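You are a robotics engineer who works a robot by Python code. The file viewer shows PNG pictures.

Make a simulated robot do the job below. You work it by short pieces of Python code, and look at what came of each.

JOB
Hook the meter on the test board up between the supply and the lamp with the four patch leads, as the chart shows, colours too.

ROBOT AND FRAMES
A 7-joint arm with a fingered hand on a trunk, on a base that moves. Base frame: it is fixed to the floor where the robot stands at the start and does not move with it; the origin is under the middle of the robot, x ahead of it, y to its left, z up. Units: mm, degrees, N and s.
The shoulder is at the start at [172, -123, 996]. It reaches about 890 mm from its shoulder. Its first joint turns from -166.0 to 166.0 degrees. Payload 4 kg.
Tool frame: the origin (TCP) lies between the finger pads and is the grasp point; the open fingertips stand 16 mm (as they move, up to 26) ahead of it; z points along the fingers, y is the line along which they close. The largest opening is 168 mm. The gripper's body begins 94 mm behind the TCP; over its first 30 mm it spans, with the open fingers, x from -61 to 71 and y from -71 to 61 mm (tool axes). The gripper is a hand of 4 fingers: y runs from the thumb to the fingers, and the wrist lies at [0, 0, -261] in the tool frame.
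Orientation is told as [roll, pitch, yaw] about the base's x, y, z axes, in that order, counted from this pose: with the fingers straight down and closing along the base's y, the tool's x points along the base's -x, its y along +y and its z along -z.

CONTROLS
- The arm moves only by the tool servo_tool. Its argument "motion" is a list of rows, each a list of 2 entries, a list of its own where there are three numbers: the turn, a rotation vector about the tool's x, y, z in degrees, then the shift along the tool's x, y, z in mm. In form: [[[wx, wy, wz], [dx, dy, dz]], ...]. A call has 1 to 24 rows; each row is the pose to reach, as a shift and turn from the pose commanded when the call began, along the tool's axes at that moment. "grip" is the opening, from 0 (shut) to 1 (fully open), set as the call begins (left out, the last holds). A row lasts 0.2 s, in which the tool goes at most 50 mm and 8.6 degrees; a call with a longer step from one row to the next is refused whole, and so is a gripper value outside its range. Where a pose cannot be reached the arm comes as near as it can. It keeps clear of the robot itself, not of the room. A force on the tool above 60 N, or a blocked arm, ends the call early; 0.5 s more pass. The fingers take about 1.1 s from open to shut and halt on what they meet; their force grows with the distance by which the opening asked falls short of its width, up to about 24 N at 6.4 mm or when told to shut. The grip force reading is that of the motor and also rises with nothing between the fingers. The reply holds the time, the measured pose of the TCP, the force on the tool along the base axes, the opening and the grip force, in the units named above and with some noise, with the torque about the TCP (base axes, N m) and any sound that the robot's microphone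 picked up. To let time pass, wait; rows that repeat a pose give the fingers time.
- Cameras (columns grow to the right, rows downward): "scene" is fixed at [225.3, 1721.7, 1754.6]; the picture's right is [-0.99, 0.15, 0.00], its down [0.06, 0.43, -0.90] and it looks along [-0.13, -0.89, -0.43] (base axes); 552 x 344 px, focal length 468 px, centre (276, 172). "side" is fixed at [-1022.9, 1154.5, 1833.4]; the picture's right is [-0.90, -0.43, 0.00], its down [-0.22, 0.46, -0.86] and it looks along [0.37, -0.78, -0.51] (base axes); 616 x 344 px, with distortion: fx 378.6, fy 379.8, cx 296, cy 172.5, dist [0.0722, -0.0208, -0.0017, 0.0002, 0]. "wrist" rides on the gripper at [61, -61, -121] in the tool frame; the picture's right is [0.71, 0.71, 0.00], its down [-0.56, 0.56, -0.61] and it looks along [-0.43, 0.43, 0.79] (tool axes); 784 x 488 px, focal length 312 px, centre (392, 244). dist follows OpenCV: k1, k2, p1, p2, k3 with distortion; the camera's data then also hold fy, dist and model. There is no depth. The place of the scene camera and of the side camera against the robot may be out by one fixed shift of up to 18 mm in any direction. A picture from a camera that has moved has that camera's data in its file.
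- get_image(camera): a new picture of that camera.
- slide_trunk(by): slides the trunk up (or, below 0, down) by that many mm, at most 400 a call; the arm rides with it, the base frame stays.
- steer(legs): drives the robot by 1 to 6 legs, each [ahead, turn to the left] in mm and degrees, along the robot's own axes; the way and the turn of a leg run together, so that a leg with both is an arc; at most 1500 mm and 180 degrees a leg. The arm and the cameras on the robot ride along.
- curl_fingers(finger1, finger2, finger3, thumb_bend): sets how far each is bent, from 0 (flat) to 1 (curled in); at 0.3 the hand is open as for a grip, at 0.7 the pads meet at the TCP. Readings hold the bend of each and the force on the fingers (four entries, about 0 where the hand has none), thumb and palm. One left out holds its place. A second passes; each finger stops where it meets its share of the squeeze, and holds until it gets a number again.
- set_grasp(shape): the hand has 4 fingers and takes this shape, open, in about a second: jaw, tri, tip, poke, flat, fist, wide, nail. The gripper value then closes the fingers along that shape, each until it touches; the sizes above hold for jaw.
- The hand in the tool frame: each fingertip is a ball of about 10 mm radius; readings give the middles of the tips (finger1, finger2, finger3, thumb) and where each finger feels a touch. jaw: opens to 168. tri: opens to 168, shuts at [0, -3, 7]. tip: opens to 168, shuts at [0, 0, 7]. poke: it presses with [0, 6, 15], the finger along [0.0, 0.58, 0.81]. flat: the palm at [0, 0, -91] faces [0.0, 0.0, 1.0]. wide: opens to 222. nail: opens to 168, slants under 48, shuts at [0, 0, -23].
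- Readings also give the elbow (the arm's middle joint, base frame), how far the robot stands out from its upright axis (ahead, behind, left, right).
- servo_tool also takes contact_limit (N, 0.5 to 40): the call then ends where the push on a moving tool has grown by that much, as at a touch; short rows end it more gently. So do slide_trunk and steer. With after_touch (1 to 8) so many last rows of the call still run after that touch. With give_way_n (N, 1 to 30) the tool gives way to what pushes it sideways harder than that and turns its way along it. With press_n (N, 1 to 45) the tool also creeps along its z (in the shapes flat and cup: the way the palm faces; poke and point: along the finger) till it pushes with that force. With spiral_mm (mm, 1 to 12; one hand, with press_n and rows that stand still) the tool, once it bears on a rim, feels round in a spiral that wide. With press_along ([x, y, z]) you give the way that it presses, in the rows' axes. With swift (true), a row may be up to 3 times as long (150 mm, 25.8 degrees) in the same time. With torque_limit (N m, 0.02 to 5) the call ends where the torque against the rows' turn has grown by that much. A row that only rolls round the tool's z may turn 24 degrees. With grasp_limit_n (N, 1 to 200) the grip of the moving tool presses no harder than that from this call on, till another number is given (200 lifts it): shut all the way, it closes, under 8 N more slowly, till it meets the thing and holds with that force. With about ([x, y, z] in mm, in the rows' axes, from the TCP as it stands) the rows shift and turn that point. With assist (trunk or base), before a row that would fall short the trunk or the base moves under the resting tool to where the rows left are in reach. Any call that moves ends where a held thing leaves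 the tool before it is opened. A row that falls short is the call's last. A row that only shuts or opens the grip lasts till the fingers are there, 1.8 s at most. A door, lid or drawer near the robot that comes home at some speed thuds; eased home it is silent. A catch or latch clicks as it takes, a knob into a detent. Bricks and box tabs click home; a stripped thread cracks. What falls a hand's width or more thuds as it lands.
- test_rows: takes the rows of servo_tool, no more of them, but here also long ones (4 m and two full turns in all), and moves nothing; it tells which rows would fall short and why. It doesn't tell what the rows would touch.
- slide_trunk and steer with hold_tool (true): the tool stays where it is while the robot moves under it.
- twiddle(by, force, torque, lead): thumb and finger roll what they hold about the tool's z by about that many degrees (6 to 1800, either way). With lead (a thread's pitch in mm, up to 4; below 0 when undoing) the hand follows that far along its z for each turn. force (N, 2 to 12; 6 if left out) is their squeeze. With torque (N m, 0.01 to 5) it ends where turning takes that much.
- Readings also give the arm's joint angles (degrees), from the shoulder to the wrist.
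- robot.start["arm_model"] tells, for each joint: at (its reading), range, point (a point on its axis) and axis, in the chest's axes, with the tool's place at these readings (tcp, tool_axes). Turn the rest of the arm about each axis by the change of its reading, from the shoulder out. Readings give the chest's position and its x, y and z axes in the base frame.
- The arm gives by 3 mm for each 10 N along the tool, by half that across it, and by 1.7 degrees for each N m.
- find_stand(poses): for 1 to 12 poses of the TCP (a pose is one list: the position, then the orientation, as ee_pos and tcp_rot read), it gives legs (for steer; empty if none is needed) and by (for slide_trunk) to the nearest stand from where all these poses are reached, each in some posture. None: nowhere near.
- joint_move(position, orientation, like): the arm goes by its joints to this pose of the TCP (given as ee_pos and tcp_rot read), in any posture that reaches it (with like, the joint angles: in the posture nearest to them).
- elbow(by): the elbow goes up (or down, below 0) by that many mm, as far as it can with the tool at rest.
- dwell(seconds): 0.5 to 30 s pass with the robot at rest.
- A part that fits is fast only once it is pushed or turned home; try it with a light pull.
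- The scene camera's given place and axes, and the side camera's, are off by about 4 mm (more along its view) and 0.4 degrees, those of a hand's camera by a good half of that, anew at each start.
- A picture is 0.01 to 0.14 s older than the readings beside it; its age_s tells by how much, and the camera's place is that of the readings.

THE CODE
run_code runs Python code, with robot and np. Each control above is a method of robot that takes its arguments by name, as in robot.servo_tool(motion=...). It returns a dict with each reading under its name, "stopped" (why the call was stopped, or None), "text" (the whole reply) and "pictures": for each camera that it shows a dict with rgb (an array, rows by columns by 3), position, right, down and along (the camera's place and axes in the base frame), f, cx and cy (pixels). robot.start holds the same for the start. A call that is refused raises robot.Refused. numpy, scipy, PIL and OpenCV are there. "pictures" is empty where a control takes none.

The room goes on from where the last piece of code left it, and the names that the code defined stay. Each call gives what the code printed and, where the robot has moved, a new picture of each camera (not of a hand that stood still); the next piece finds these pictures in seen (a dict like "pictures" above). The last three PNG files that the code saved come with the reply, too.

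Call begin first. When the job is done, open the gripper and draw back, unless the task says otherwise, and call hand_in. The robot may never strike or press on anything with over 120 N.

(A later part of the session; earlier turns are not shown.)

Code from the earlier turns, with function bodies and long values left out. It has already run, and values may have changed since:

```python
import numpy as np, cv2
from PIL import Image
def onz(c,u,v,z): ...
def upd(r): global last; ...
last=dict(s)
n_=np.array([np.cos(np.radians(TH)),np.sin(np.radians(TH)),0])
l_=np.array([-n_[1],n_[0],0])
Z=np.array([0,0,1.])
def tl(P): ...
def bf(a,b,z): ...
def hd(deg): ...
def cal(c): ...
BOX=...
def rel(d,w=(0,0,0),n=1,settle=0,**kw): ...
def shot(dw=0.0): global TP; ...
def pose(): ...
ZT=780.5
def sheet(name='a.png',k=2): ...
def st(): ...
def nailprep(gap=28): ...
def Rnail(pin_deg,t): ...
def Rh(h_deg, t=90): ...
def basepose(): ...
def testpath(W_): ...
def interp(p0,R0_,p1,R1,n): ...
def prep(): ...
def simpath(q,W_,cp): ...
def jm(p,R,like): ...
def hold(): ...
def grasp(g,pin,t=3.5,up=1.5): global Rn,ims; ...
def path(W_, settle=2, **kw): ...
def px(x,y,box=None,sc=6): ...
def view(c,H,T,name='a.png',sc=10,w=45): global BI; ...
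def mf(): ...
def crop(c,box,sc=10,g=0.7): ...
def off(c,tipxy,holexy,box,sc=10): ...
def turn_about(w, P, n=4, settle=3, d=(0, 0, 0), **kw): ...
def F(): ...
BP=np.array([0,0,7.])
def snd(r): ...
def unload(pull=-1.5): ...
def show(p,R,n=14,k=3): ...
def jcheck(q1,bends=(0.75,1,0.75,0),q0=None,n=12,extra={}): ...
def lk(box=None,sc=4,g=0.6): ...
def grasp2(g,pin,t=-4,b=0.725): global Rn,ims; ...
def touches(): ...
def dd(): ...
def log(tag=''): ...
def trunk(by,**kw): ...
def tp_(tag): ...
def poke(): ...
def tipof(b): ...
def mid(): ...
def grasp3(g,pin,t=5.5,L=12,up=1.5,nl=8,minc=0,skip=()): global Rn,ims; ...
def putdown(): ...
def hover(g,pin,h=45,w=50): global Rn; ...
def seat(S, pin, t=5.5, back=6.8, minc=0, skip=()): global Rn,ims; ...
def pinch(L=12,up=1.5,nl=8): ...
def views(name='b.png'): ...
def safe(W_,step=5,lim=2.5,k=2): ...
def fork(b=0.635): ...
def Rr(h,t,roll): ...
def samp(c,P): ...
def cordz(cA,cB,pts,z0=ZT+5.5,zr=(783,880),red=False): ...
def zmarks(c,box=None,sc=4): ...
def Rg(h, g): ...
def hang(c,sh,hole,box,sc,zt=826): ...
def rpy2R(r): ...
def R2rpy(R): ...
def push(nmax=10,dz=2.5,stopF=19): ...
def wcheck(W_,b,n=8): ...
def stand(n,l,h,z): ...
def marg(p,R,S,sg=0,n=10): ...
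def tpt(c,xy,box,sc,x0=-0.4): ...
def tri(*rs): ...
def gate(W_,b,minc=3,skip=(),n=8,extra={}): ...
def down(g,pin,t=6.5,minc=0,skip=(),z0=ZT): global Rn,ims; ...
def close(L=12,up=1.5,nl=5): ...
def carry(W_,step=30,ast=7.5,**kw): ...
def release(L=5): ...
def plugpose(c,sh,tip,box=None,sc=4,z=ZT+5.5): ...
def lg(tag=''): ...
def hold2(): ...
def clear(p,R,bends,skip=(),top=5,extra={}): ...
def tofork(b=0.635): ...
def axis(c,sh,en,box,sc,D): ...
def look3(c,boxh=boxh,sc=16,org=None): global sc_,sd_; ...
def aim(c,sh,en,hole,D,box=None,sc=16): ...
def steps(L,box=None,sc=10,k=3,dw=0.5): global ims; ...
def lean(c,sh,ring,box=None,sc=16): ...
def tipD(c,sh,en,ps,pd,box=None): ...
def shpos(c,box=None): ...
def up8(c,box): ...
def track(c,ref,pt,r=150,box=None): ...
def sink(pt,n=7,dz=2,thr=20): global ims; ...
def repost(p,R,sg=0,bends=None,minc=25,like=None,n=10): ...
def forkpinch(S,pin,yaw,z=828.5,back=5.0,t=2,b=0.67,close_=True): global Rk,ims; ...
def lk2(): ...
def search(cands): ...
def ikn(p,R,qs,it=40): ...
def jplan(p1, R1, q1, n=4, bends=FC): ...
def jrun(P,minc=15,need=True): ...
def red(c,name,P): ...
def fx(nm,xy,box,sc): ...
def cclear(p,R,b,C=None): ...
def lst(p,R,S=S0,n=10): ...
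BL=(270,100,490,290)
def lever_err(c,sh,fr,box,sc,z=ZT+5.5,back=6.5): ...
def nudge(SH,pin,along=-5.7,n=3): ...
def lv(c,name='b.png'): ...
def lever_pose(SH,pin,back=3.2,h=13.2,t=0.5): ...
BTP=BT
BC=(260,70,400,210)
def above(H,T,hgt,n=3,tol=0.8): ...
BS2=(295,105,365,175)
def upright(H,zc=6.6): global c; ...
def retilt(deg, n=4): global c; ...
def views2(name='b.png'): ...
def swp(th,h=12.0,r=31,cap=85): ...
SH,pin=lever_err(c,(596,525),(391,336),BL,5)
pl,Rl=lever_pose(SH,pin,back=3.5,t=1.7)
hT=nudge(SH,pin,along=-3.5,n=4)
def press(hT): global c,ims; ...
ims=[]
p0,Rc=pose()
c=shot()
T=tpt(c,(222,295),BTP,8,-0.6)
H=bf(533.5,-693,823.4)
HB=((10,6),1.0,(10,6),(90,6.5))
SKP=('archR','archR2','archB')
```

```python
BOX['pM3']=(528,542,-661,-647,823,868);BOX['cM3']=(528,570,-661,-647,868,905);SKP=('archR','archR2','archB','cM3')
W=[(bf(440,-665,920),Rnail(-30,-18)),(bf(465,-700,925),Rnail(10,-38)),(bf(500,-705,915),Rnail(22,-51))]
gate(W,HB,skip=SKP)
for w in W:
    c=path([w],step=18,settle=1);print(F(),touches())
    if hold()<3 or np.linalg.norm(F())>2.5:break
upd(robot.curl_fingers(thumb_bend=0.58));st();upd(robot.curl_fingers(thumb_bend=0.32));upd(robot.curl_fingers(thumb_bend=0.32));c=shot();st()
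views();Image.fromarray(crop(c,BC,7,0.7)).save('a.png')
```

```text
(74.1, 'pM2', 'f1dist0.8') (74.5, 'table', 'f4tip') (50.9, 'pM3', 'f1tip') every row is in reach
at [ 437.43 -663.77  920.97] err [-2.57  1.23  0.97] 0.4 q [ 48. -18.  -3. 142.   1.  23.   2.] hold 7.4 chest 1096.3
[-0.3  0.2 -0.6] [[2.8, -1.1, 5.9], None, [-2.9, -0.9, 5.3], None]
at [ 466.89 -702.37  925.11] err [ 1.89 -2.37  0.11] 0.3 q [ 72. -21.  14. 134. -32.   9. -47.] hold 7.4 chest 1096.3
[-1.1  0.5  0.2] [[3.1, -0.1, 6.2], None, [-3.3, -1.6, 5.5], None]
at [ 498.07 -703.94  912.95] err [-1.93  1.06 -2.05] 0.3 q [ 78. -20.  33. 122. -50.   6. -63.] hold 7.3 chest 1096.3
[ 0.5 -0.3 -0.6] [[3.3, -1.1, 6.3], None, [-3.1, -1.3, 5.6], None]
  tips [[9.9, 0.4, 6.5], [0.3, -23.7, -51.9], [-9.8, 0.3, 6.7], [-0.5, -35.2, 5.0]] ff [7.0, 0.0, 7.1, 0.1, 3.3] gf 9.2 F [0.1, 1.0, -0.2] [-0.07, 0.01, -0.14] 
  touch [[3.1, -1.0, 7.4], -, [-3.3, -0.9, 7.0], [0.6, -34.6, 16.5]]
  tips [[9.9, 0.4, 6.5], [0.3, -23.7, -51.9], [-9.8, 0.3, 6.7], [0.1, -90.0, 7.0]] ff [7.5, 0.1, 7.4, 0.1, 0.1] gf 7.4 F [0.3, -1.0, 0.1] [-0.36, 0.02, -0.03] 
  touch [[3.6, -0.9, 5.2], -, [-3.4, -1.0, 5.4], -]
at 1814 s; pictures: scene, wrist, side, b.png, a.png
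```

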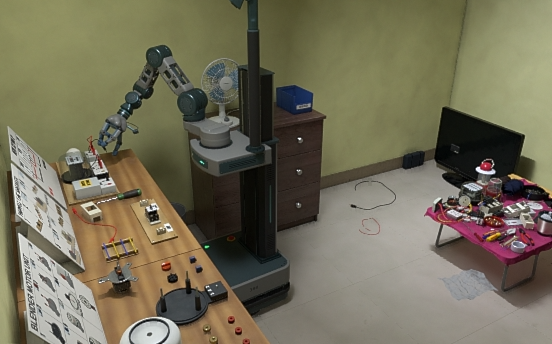

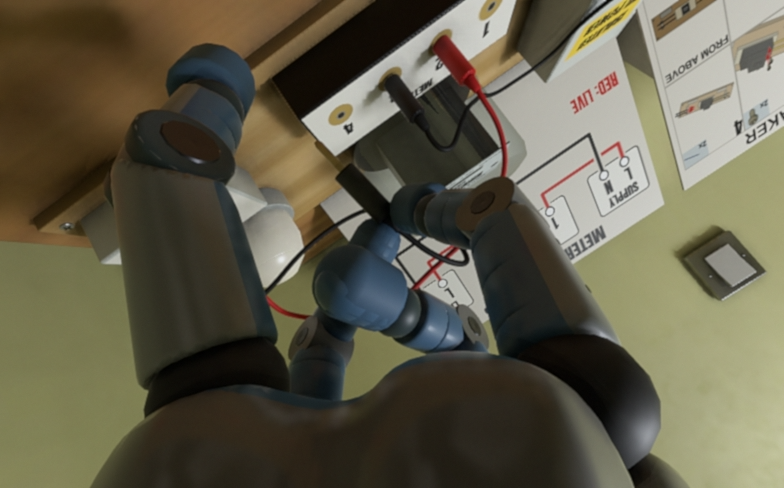

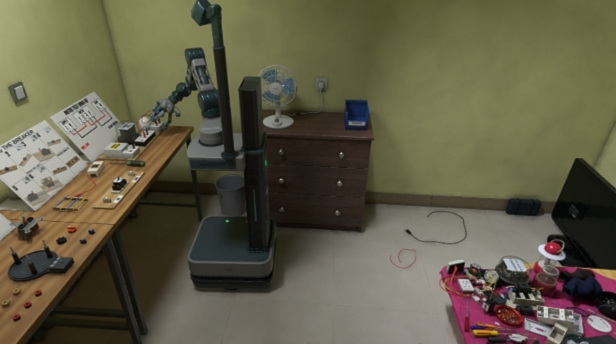

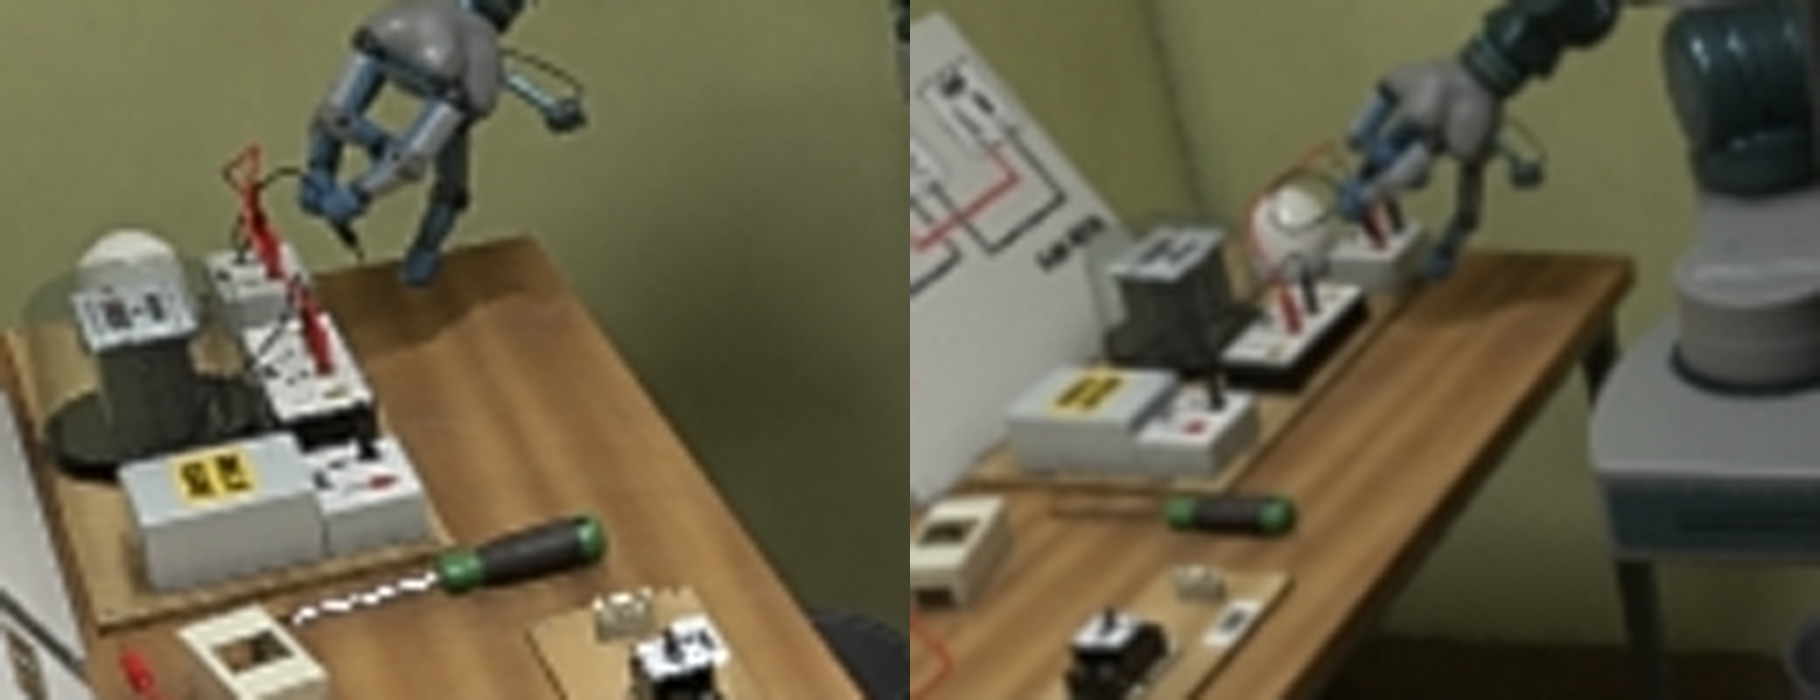

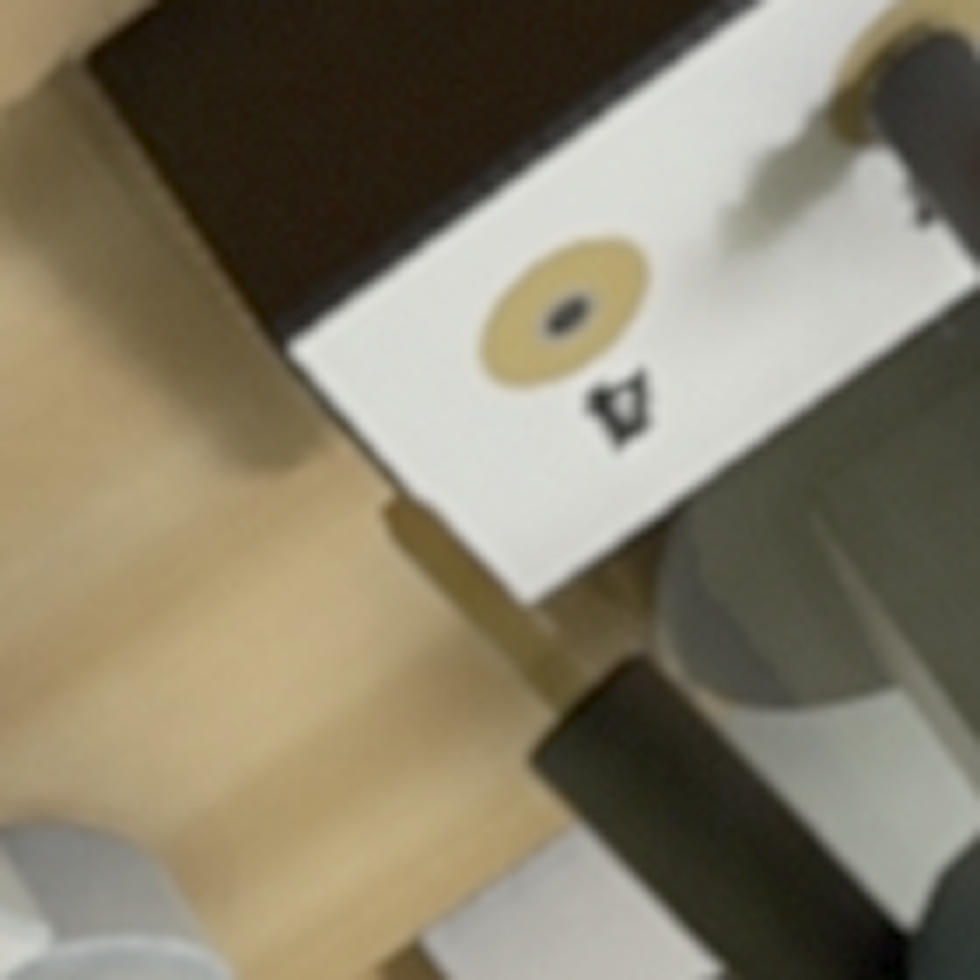

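```python
H=onz(cal(c),*px(566,315,BC,7),823.4);T=tpt(c,(395,506),BC,7,-0.8);print(tl(H),T)
Ri=Rnail(20,-51);pi_=H+12*Z-Ri@T;print(clear(H-3*Z-Ri@T,Ri,HB,top=4,skip=SKP))
W=[(pi_+10*Z-18*hd(20),Ri),(pi_,Ri)];gate(W,HB,skip=SKP)
for w in W:
    c=path([w],step=9);print(F(),touches())
    if hold()<3 or np.linalg.norm(F())>2.5:break
Image.fromarray(crop(c,BC,7,0.7)).save('a.png')
```

```text
[ 533.26 -692.69  823.4 ] [ -0.8  -52.32  21.02]
[(2.1, 'board', 'f4tip'), (2.3, 'pM3', 'f1dist0.2'), (3.9, 'metT', 'f4tip'), (5.8, 'meter', 'f3tip')]
(20.9, 'metT', 'f4tip') (3.9, 'metT', 'f4tip') every row is in reach
at [ 532.58 -693.05  898.7 ] err [ 0.93 -0.63 -0.59] 0.3 q [ 73. -20.  35. 120. -47.   1. -59.] hold 7.5 chest 1096.3
[ 0.1 -0.1  0. ] [[2.8, -0.8, 6.7], None, [-3.6, -1.3, 6.6], None]
at [ 548.88 -687.97  889.75] err [ 0.31 -1.7   0.46] 0.4 q [ 71. -20.  38. 119. -46.  -1. -58.] hold 7.4 chest 1096.3
[-0.4  0.1 -0.3] [[2.3, -0.8, 5.6], None, [-2.5, -1.2, 5.8], None]
at 1817 s; pictures: scene, wrist, side, a.png
```

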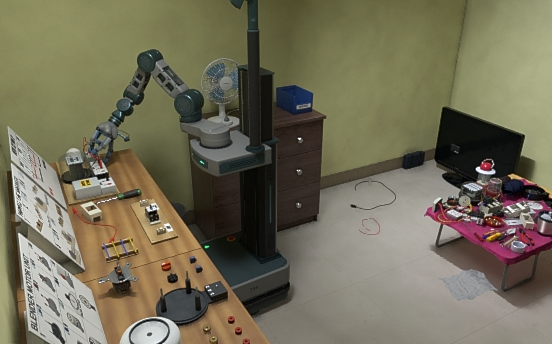

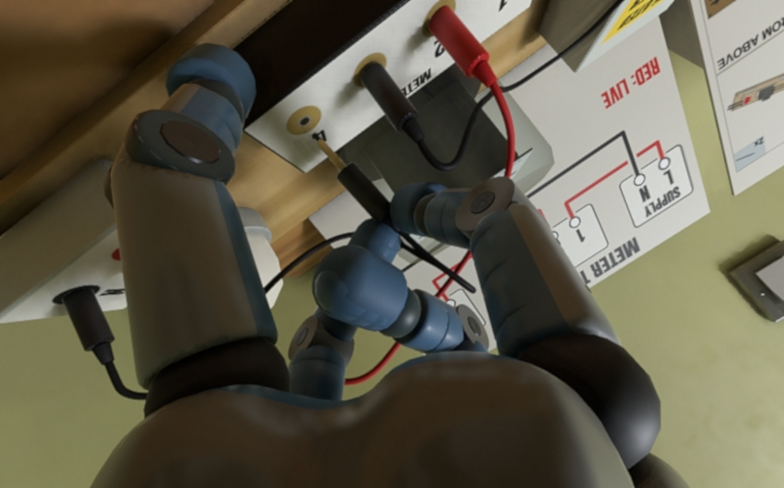

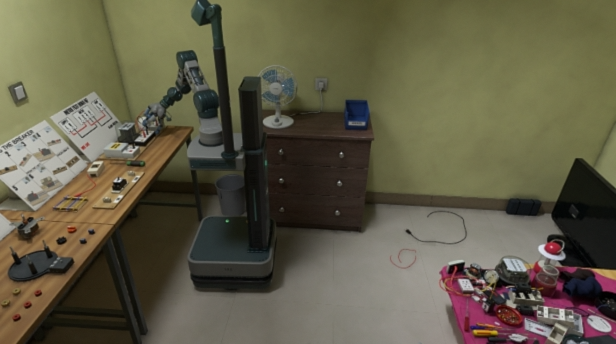

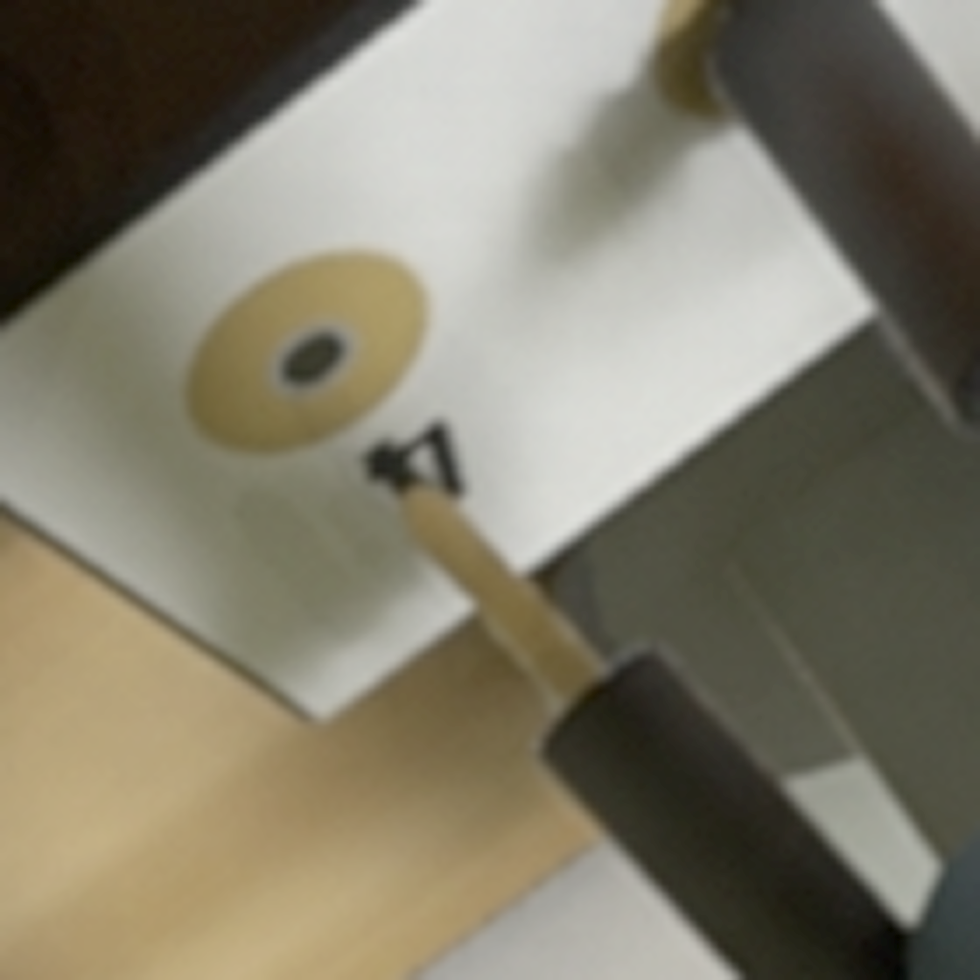

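```python
H=onz(cal(c),*px(313,359,BC,7),823.4);T=tpt(c,(414,495),BC,7,-0.8);print(tl(H),T)
c=above(H,T,2.5,n=3,tol=0.9);st()
Image.fromarray(crop(c,BS2,14,0.7)).save('a.png')
```

```text
[ 533.61 -693.51  823.4 ] [ -0.8  -51.56  24.62]
  e [ -2.8  -0.2 -10.8]
  e [ -1.2   0.1 -11.2]
  e [  0.7   0.4 -11.6]
e [ 1.5  0.6 -1.7] None [ 0.7 -0.1 -0.5] 7.4
  tips [[9.9, 0.4, 6.5], [0.3, -23.7, -51.9], [-9.8, 0.3, 6.7], [0.1, -90.0, 7.0]] ff [7.5, 0.0, 7.4, 0.1, 0.0] gf 7.2 F [0.7, 0.2, -0.5] None 
  touch [[2.5, -1.1, 5.7], -, [-3.3, -1.1, 5.8], -]
at 1820 s; pictures: scene, wrist, side, a.png
```

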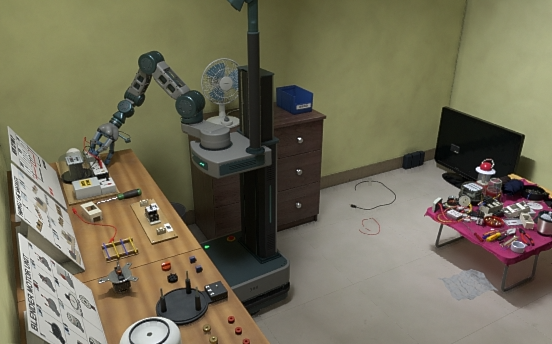

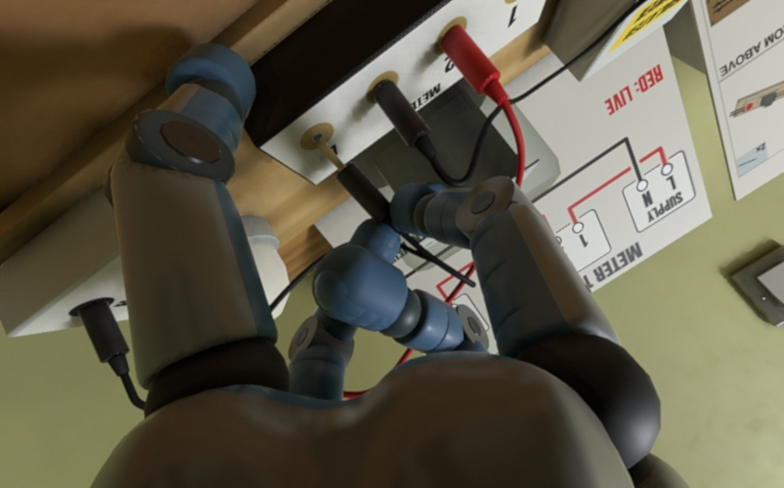

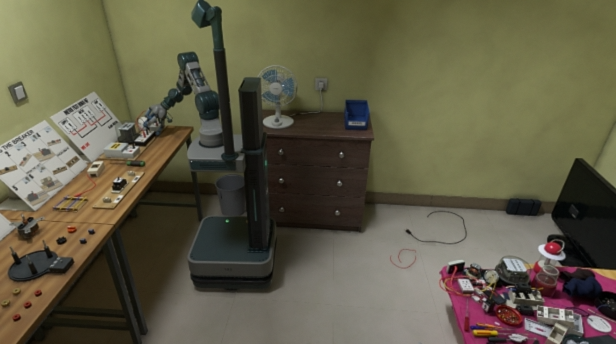

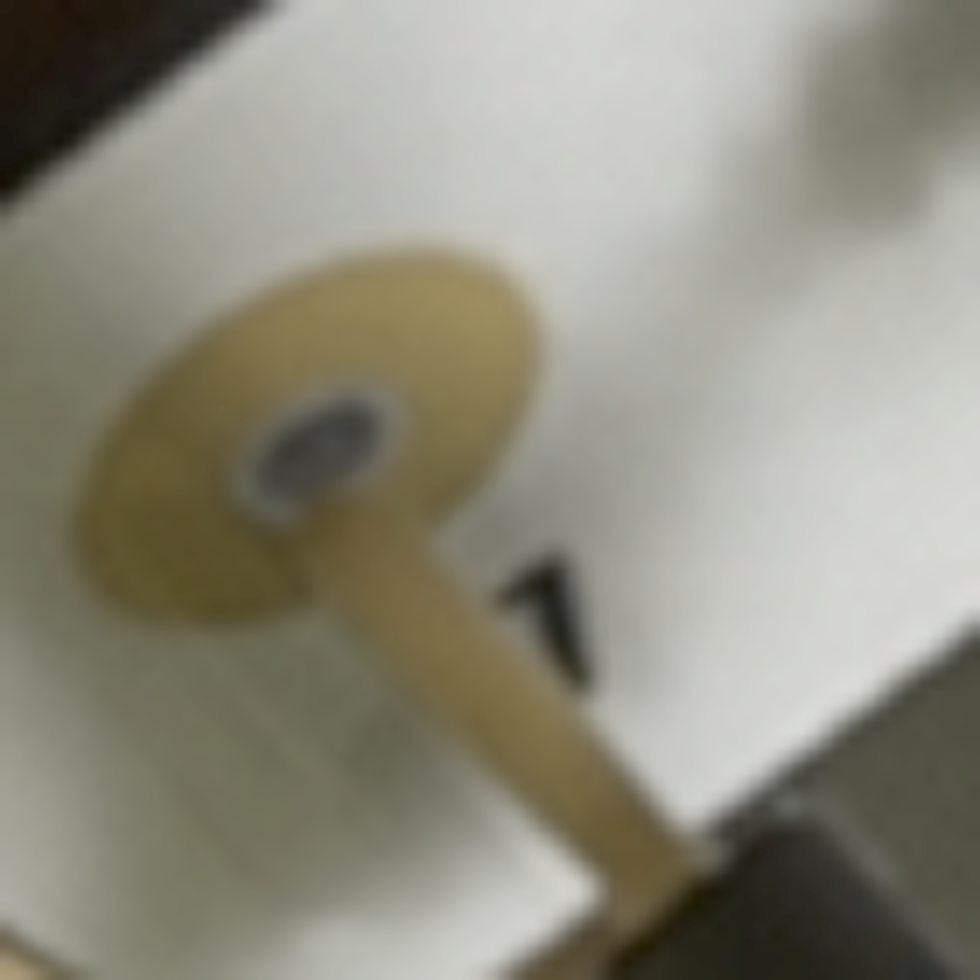

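```python
H=onz(cal(c),*px(316,450,BS2,14),823.4);ims=[]
for k in range(4):
    r=trunk(-1.8,contact_limit=1.6);c=shot();e=H-(c['tp']+c['tR']@T);print(tl(e).round(1),tl(c['tp']+c['tR']@BP).round(1),r['stopped'] and 'stop',F(),last['finger forces'][:5])
    ims.append(crop(c,BS2,8,0.7))
    if r['stopped'] or F()[2]>1.5 or e[2]>3:break
sheet(k=2)
```

```text
[-1.2 -0.5 -1.8] [ 550.5 -686.1  876.3] None [ 0.3  1.3 -0.2] [7.5, 0.1, 7.4, 0.0, 0.0]
[-1.8 -0.3  0.2] [ 551.  -686.4  874.3] stop [-0.6 -0.1  0.4] [7.6, 0.0, 7.6, 0.1, 0.0]
at 1821 s; pictures: scene, wrist, side, a.png
```

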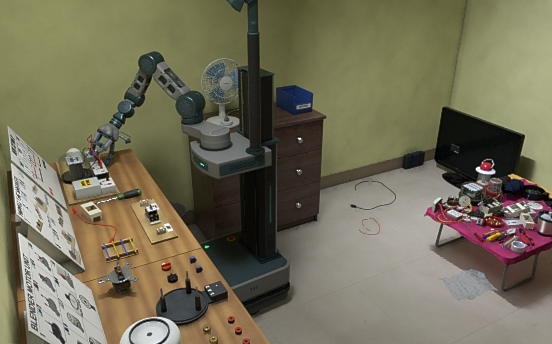

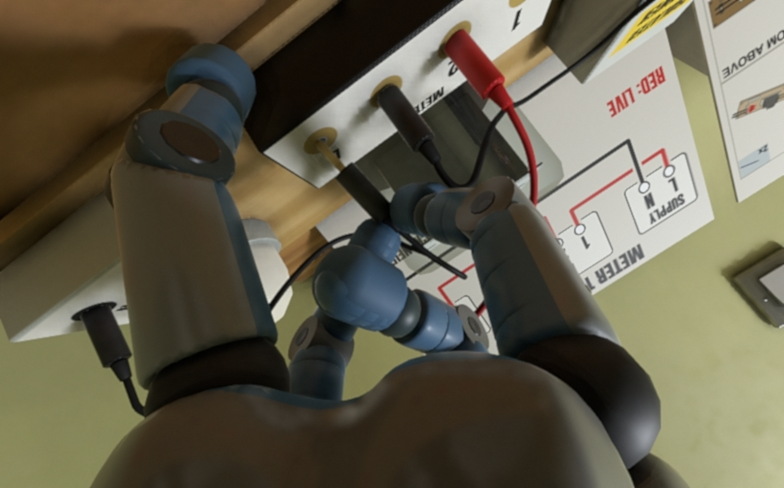

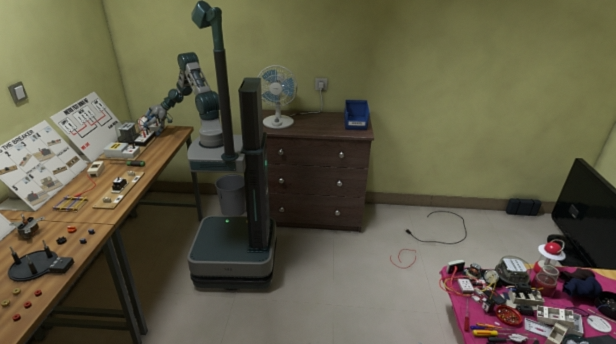

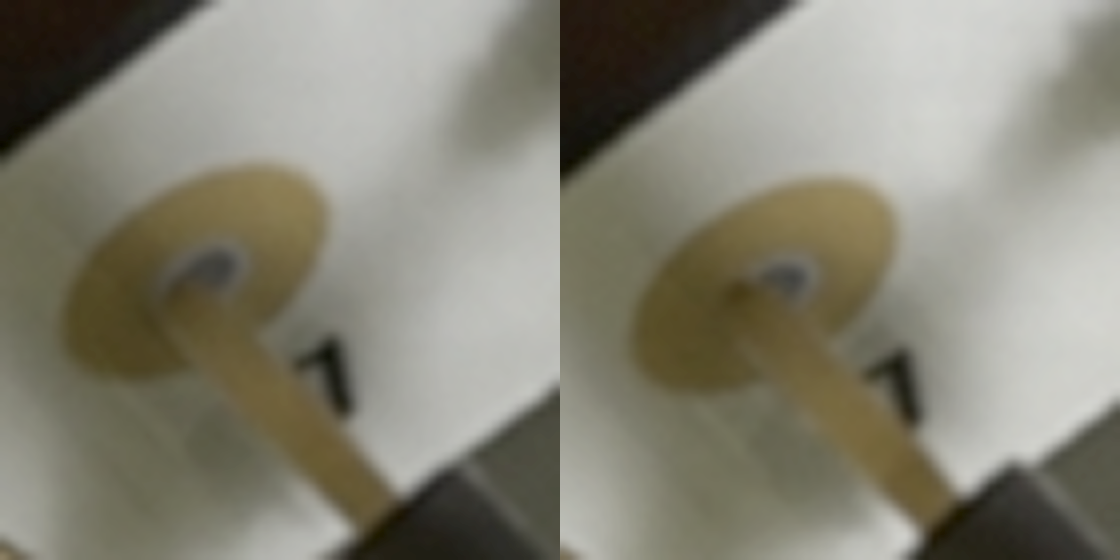

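```python
def fix(tipxy,holexy,sc=8):
    global H,T,c,ims
    d=off(c,tipxy,holexy,BS2,sc)
    H=onz(cal(c),*px(*holexy,BS2,sc),823.4);T=c['tR'].T@(H-d-c['tp'])
    rel(d+0.8*Z,n=1,settle=2);c=shot();print(tl(H-(c['tp']+c['tR']@T)).round(1),F());ims=[crop(c,BS2,8,0.7)]
    for k in range(3):
        r=trunk(-2.0,contact_limit=1.6);c=shot();e=H-(c['tp']+c['tR']@T);print(tl(e).round(1),tl(c['tp']+c['tR']@BP).round(1),r['stopped'] and 'stop',F(),last['finger forces'][:5])
        ims.append(crop(c,BS2,8,0.7))
        if r['stopped'] or F()[2]>1.5 or e[2]>2.5:break
    sheet(k=2)
fix((186,303),(212,290))
```

```text
tip [ 534.12 -694.5   823.4 ] hole [ 534.71 -692.82  823.4 ] d [0.59 1.68 0.  ] T [ -2.  -51.2  24.7]
[0.5 1.  0.7] [ 0.2  0.2 -0.4]
[0.1 0.9 1.2] [ 551.5 -685.6  873.1] stop [0.3 1.1 0.7] [7.7, 0.0, 7.4, 0.1, 0.1]
at 1823 s; pictures: scene, wrist, side, a.png
```

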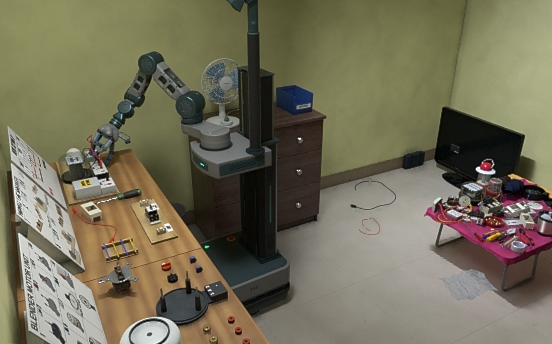

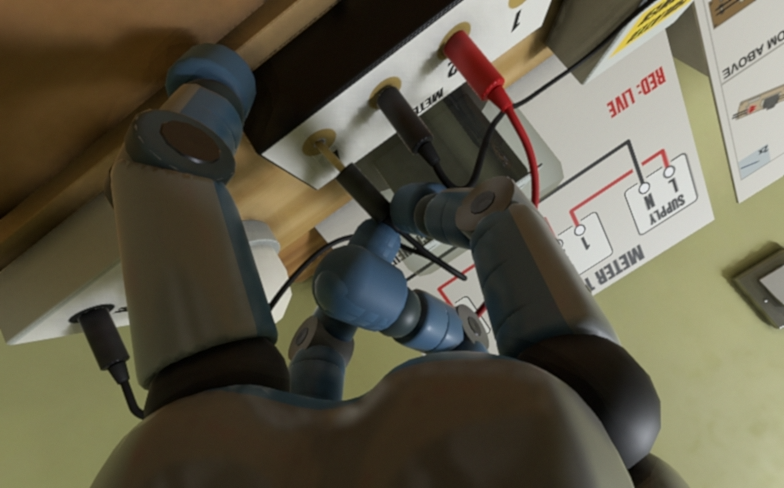

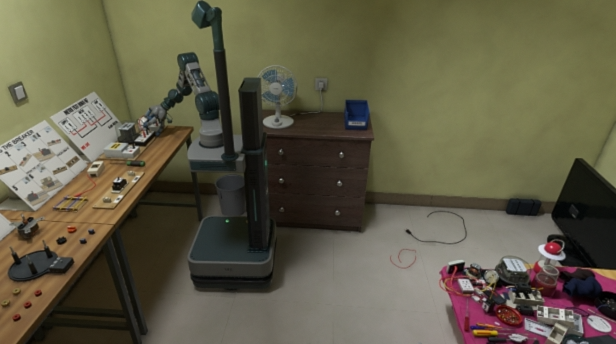

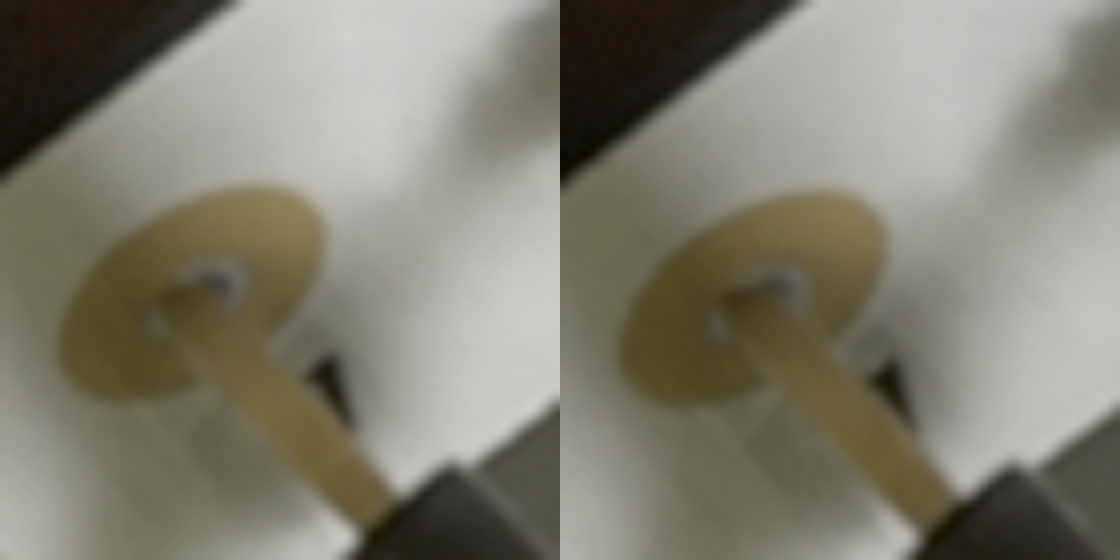

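```python
ims=[]
def upright(H,zc=6.6,n=7,stp=3.5):
    global c
    for k in range(n):
        cs_=[shot() for i in range(2)];B=np.mean([c['tp']+c['tR']@np.array([0.2,-0.5,zc]) for c in cs_],0);e=H-B;e[2]=0;print('e',tl(e).round(1),end=' ')
        if np.linalg.norm(e)<1.3:break
        fz=F()[2];dz=-0.9 if fz<1.5 else (-0.3 if fz<3 else 0.4)
        d=e*min(1,stp/np.linalg.norm(e))+dz*Z
        r=rel(d,n=2,settle=3);c=shot();print('  ',tl(c['tp']+c['tR']@BP).round(1),F(),hold(),touches()[0:3:2],last['finger forces'][4])
        ims.append(crop(c,(295,110,395,210),4,0.7))
        if hold()<4 or np.linalg.norm(F())>7:break
upright(H,6.0,n=3);sheet(k=3)
```

```text
e [-15.7  -7.1   0. ]    [ 548.3 -687.1  873.7] [1.2 0.9 4. ] 7.9 [[4.8, -2.2, 6.3], [-2.9, -1.9, 6.0]] 0.1
e [-12.5  -5.5   0. ]    [ 543.9 -688.7  873.1] [0.6 0.7 2.7] 7.7 [[3.0, -1.7, 5.6], [-3.3, -1.3, 7.0]] 0.0
e [-8.1 -3.9  0. ]    [ 540.4 -689.3  873.3] [ 0.3 -0.   1.4] 7.4 [[3.7, -2.2, 7.3], [-2.7, -0.9, 7.2]] 0.0
at 1826 s; pictures: scene, wrist, side, a.png
```

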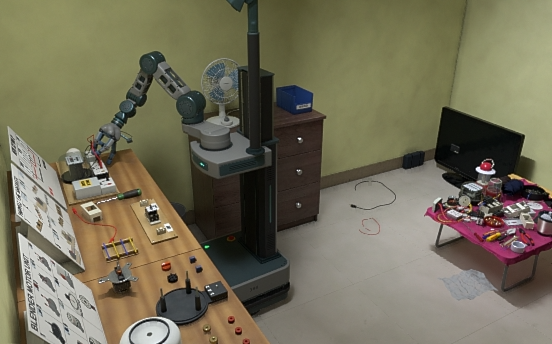

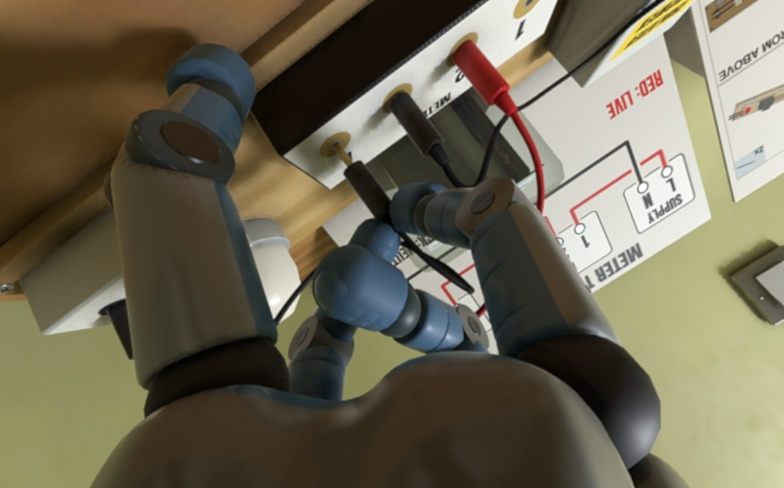

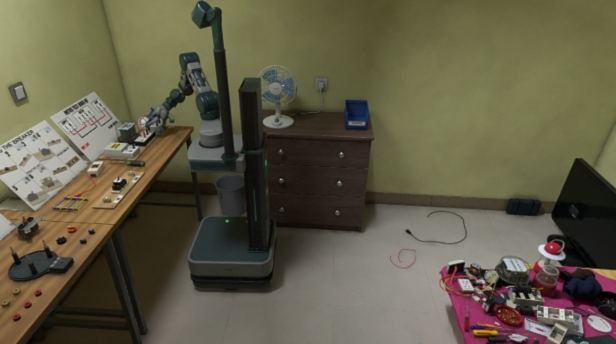

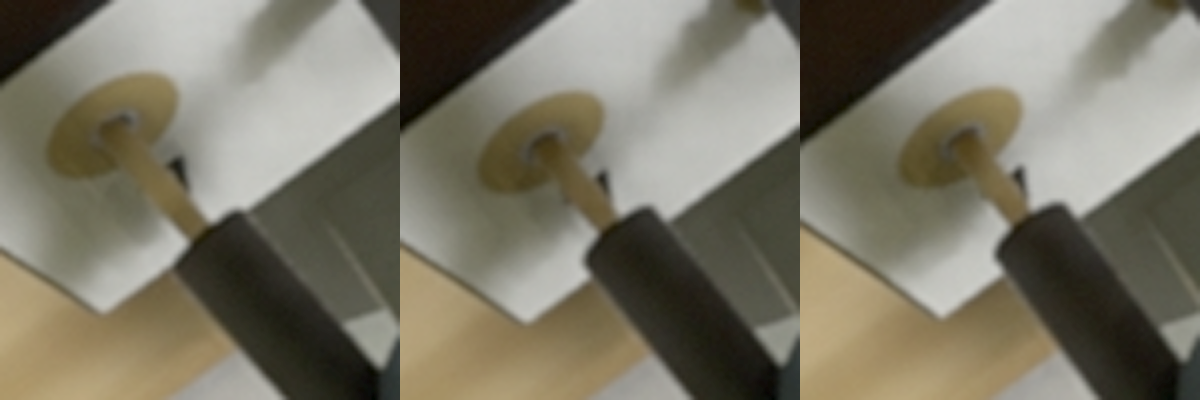

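```python
ims=[];upright(H,6.5,n=4);print()
assert hold()>4
c=push(1);ims.append(crop(c,(295,110,395,210),4,0.7))
upd(robot.curl_fingers(thumb_bend=0.385));shot();HB2=((10,6),1.0,(10,6),(abs(last['fingertips'][3][1]),7));print(HB2)
cl=clear(pose()[0]-12*Z,pose()[1],HB2,top=3,skip=SKP);print(cl);sheet(k=3);assert cl[0][0]>3
c=push(10);st();Image.fromarray(crop(c,BTP,6,0.7)).save('b.png')
```

```text
e [-4.9 -3.5  0. ]    [ 539.2 -690.9  872.7] [0.4 0.7 2.3] 7.6 [[3.9, -1.8, 6.7], [-2.2, -1.2, 7.1]] 0.0
e [-3.8 -1.9  0. ]    [ 535.6 -692.2  872.1] [0.5 0.3 2.8] 7.5 [[4.7, -2.5, 7.3], [-2.3, -0.6, 6.8]] 0.0
e [-0.2 -0.5  0. ] 
[ 536.1 -693.2  871.2] [0.6 1.1 4.5] [] 7.5 [[3.5, -2.4, 8.6], [-2.9, -1.5, 5.3]]
((10, 6), 1.0, (10, 6), (76.9, 7))
[(6.6, 'board', 'f4tip'), (8.7, 'pM3', 'f1dist0.2'), (9.5, 'table', 'f4tip')]
[ 534.3 -693.8  867.6] [0.6 0.9 2.6] [] 7.5 [[4.2, -2.0, 7.4], [-2.6, -1.0, 6.2]]
[ 534.4 -692.4  866.2] [0.2 0.8 3.5] [] 7.6 [[4.1, -2.7, 6.9], [-2.2, -1.0, 7.2]]
[ 537.  -692.   865.5] [0.1 0.6 6.3] [] 8.1 [[4.0, -2.4, 7.9], [-2.4, -0.8, 6.8]]
[ 536.2 -691.7  864.1] [-0.9  0.9  9.2] [] 8.5 [[3.1, -2.4, 8.0], [-3.1, -1.5, 6.6]]
[ 536.3 -692.9  862.9] [-0.3  1.6 11.7] [] 9.1 [[5.3, -3.1, 8.3], [-2.7, -1.1, 7.4]]
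[ 535.2 -692.8  858.5] [-0.2  1.2  9.6] ['heard: snap'] 8.6 [[5.5, -3.1, 7.8], [-3.3, -1.6, 5.8]]
[ 535.1 -691.3  858.6] [ 0.3  0.8 13.7] [] 10.9 [[5.0, -3.3, 7.3], [-4.0, -1.6, 6.2]]
[ 536.2 -692.7  858.7] [-1.9  1.6 19.1] [] 12.0 [[5.3, -2.2, 8.4], [-4.5, -2.6, 7.0]]
  tips [[9.9, 0.4, 6.5], [0.3, -23.7, -51.9], [-9.8, 0.3, 6.7], [-0.8, -76.9, 7.6]] ff [17.5, 0.0, 12.0, 0.0, 0.0] gf 14.8 F [-2.3, 2.3, 19.1] [-2.39, 0.84, 19.13] 
  touch [[5.3, -2.2, 8.4], -, [-4.5, -2.6, 7.0], -]
at 1841 s; pictures: scene, wrist, side, a.png, b.png
```

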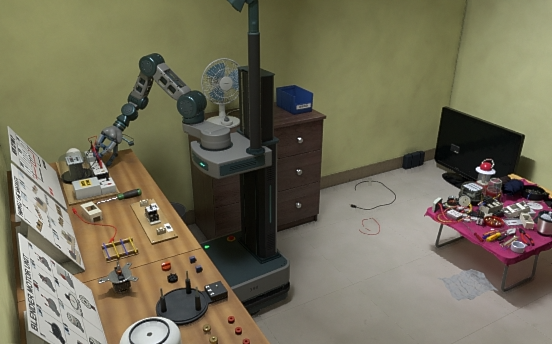

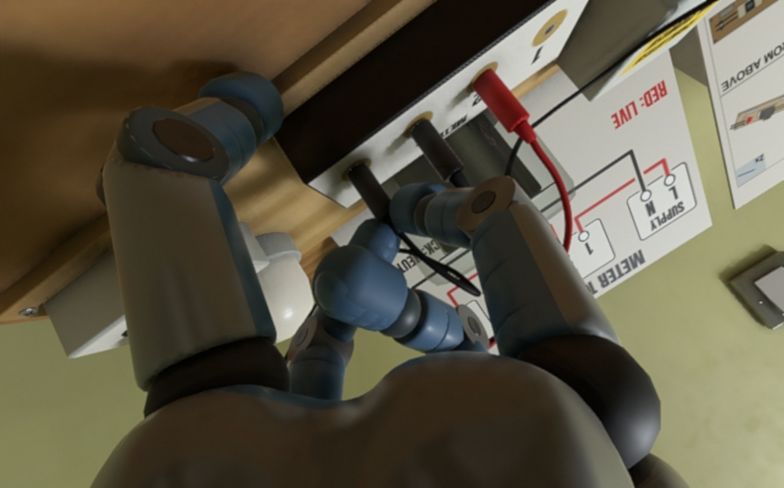

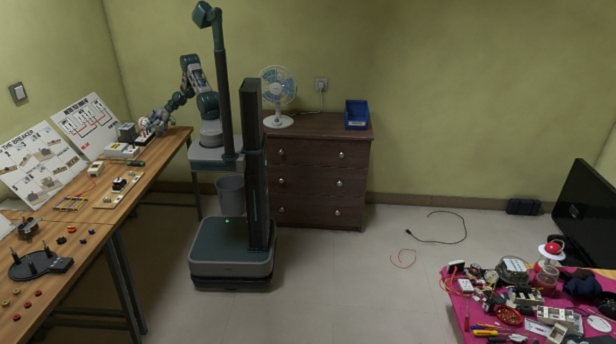

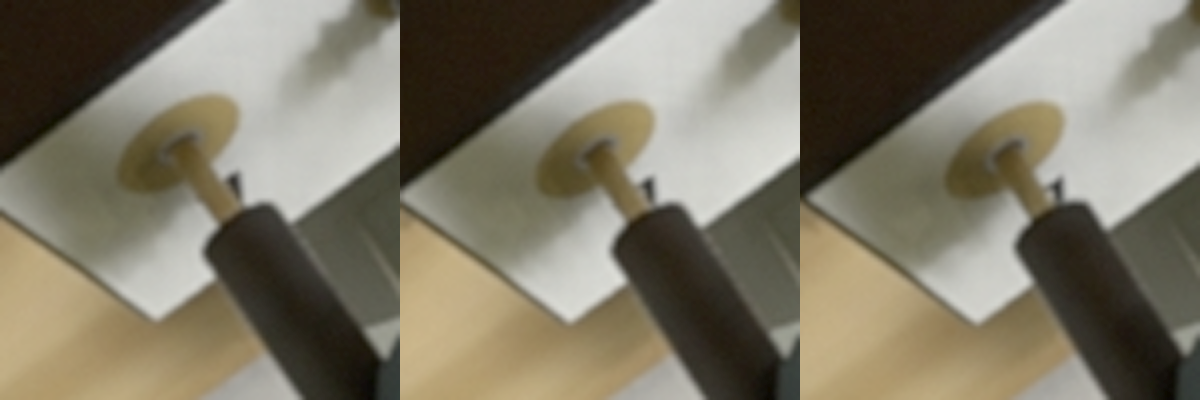

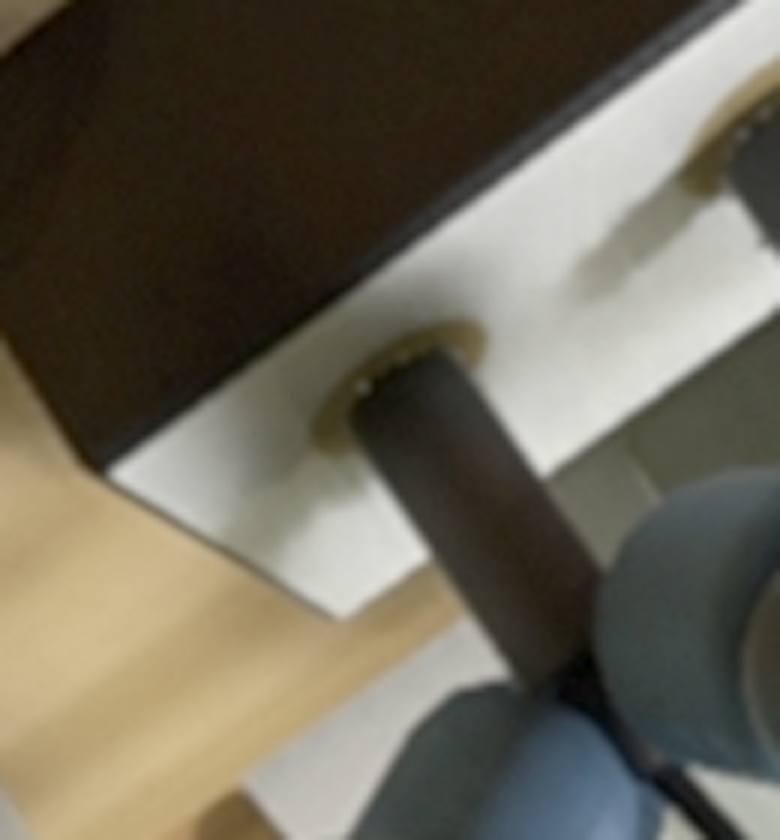

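```python
unload(pull=-1.0)
upd(robot.curl_fingers(finger1=0.66,finger3=0.66));c=shot();print(F())
p0,Rc=pose();ims=[];bk=-hd(20)
W=[(p0+bk*15+6*Z,Rc),(p0+bk*40+14*Z,Rc),(p0+bk*80+35*Z,Rc)];gate(W,((19,6),1.0,(19,6),(77,7)),skip=SKP,minc=1)
for w in W:
    c=path([w],step=9,settle=3);print(F());ims.append(crop(c,(200,0,784,400),1,0.7))
    if np.linalg.norm(F())>2:break
sheet();views()
BOX['pM4']=(527,541,-700,-686,823,868)
```

```text
up [ 530.9 -693.3  864. ] [-2.3  0.9 12.8] [] 10.6
  up [ 529.9 -693.1  863.7] [-1.7  1.2  5.7] [] 8.5
  up [ 529.7 -693.7  863. ] [0.3 1.8 1. ] [] 6.9
  up [ 529.6 -693.8  863.1] [0.6 1.3 0.8] [] 7.0
  up [ 529.8 -694.5  864. ] [-0.4  1.  -2.9] [] 6.2
[-0.2  0.1 -1.3]
(3.7, 'pM3', 'f1tip') (16.0, 'pM3', 'f1tip') (28.0, 'table', 'f4tip') every row is in reach
at [ 516.1  -699.78  871.69] err [ 0.89 -1.41  0.35] 0.1 q [ 77. -23.  38. 121. -47.  -0. -62.] hold 0.1 chest 1085.1
[-0.2  0.1 -0.1]
at [ 490.44 -707.34  880.93] err [-1.27 -0.42  1.59] 0.2 q [ 80. -22.  36. 124. -48.   2. -64.] hold 0.0 chest 1085.1
[0.1 0.  0.3]
at [ 455.98 -719.83  900.1 ] err [ 1.85  0.77 -0.24] 0.1 q [ 84. -22.  31. 126. -50.   6. -66.] hold 0.0 chest 1085.1
[-0.2 -0.1 -0. ]
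at 1852 s; pictures: scene, wrist, side, a.png, b.png
```

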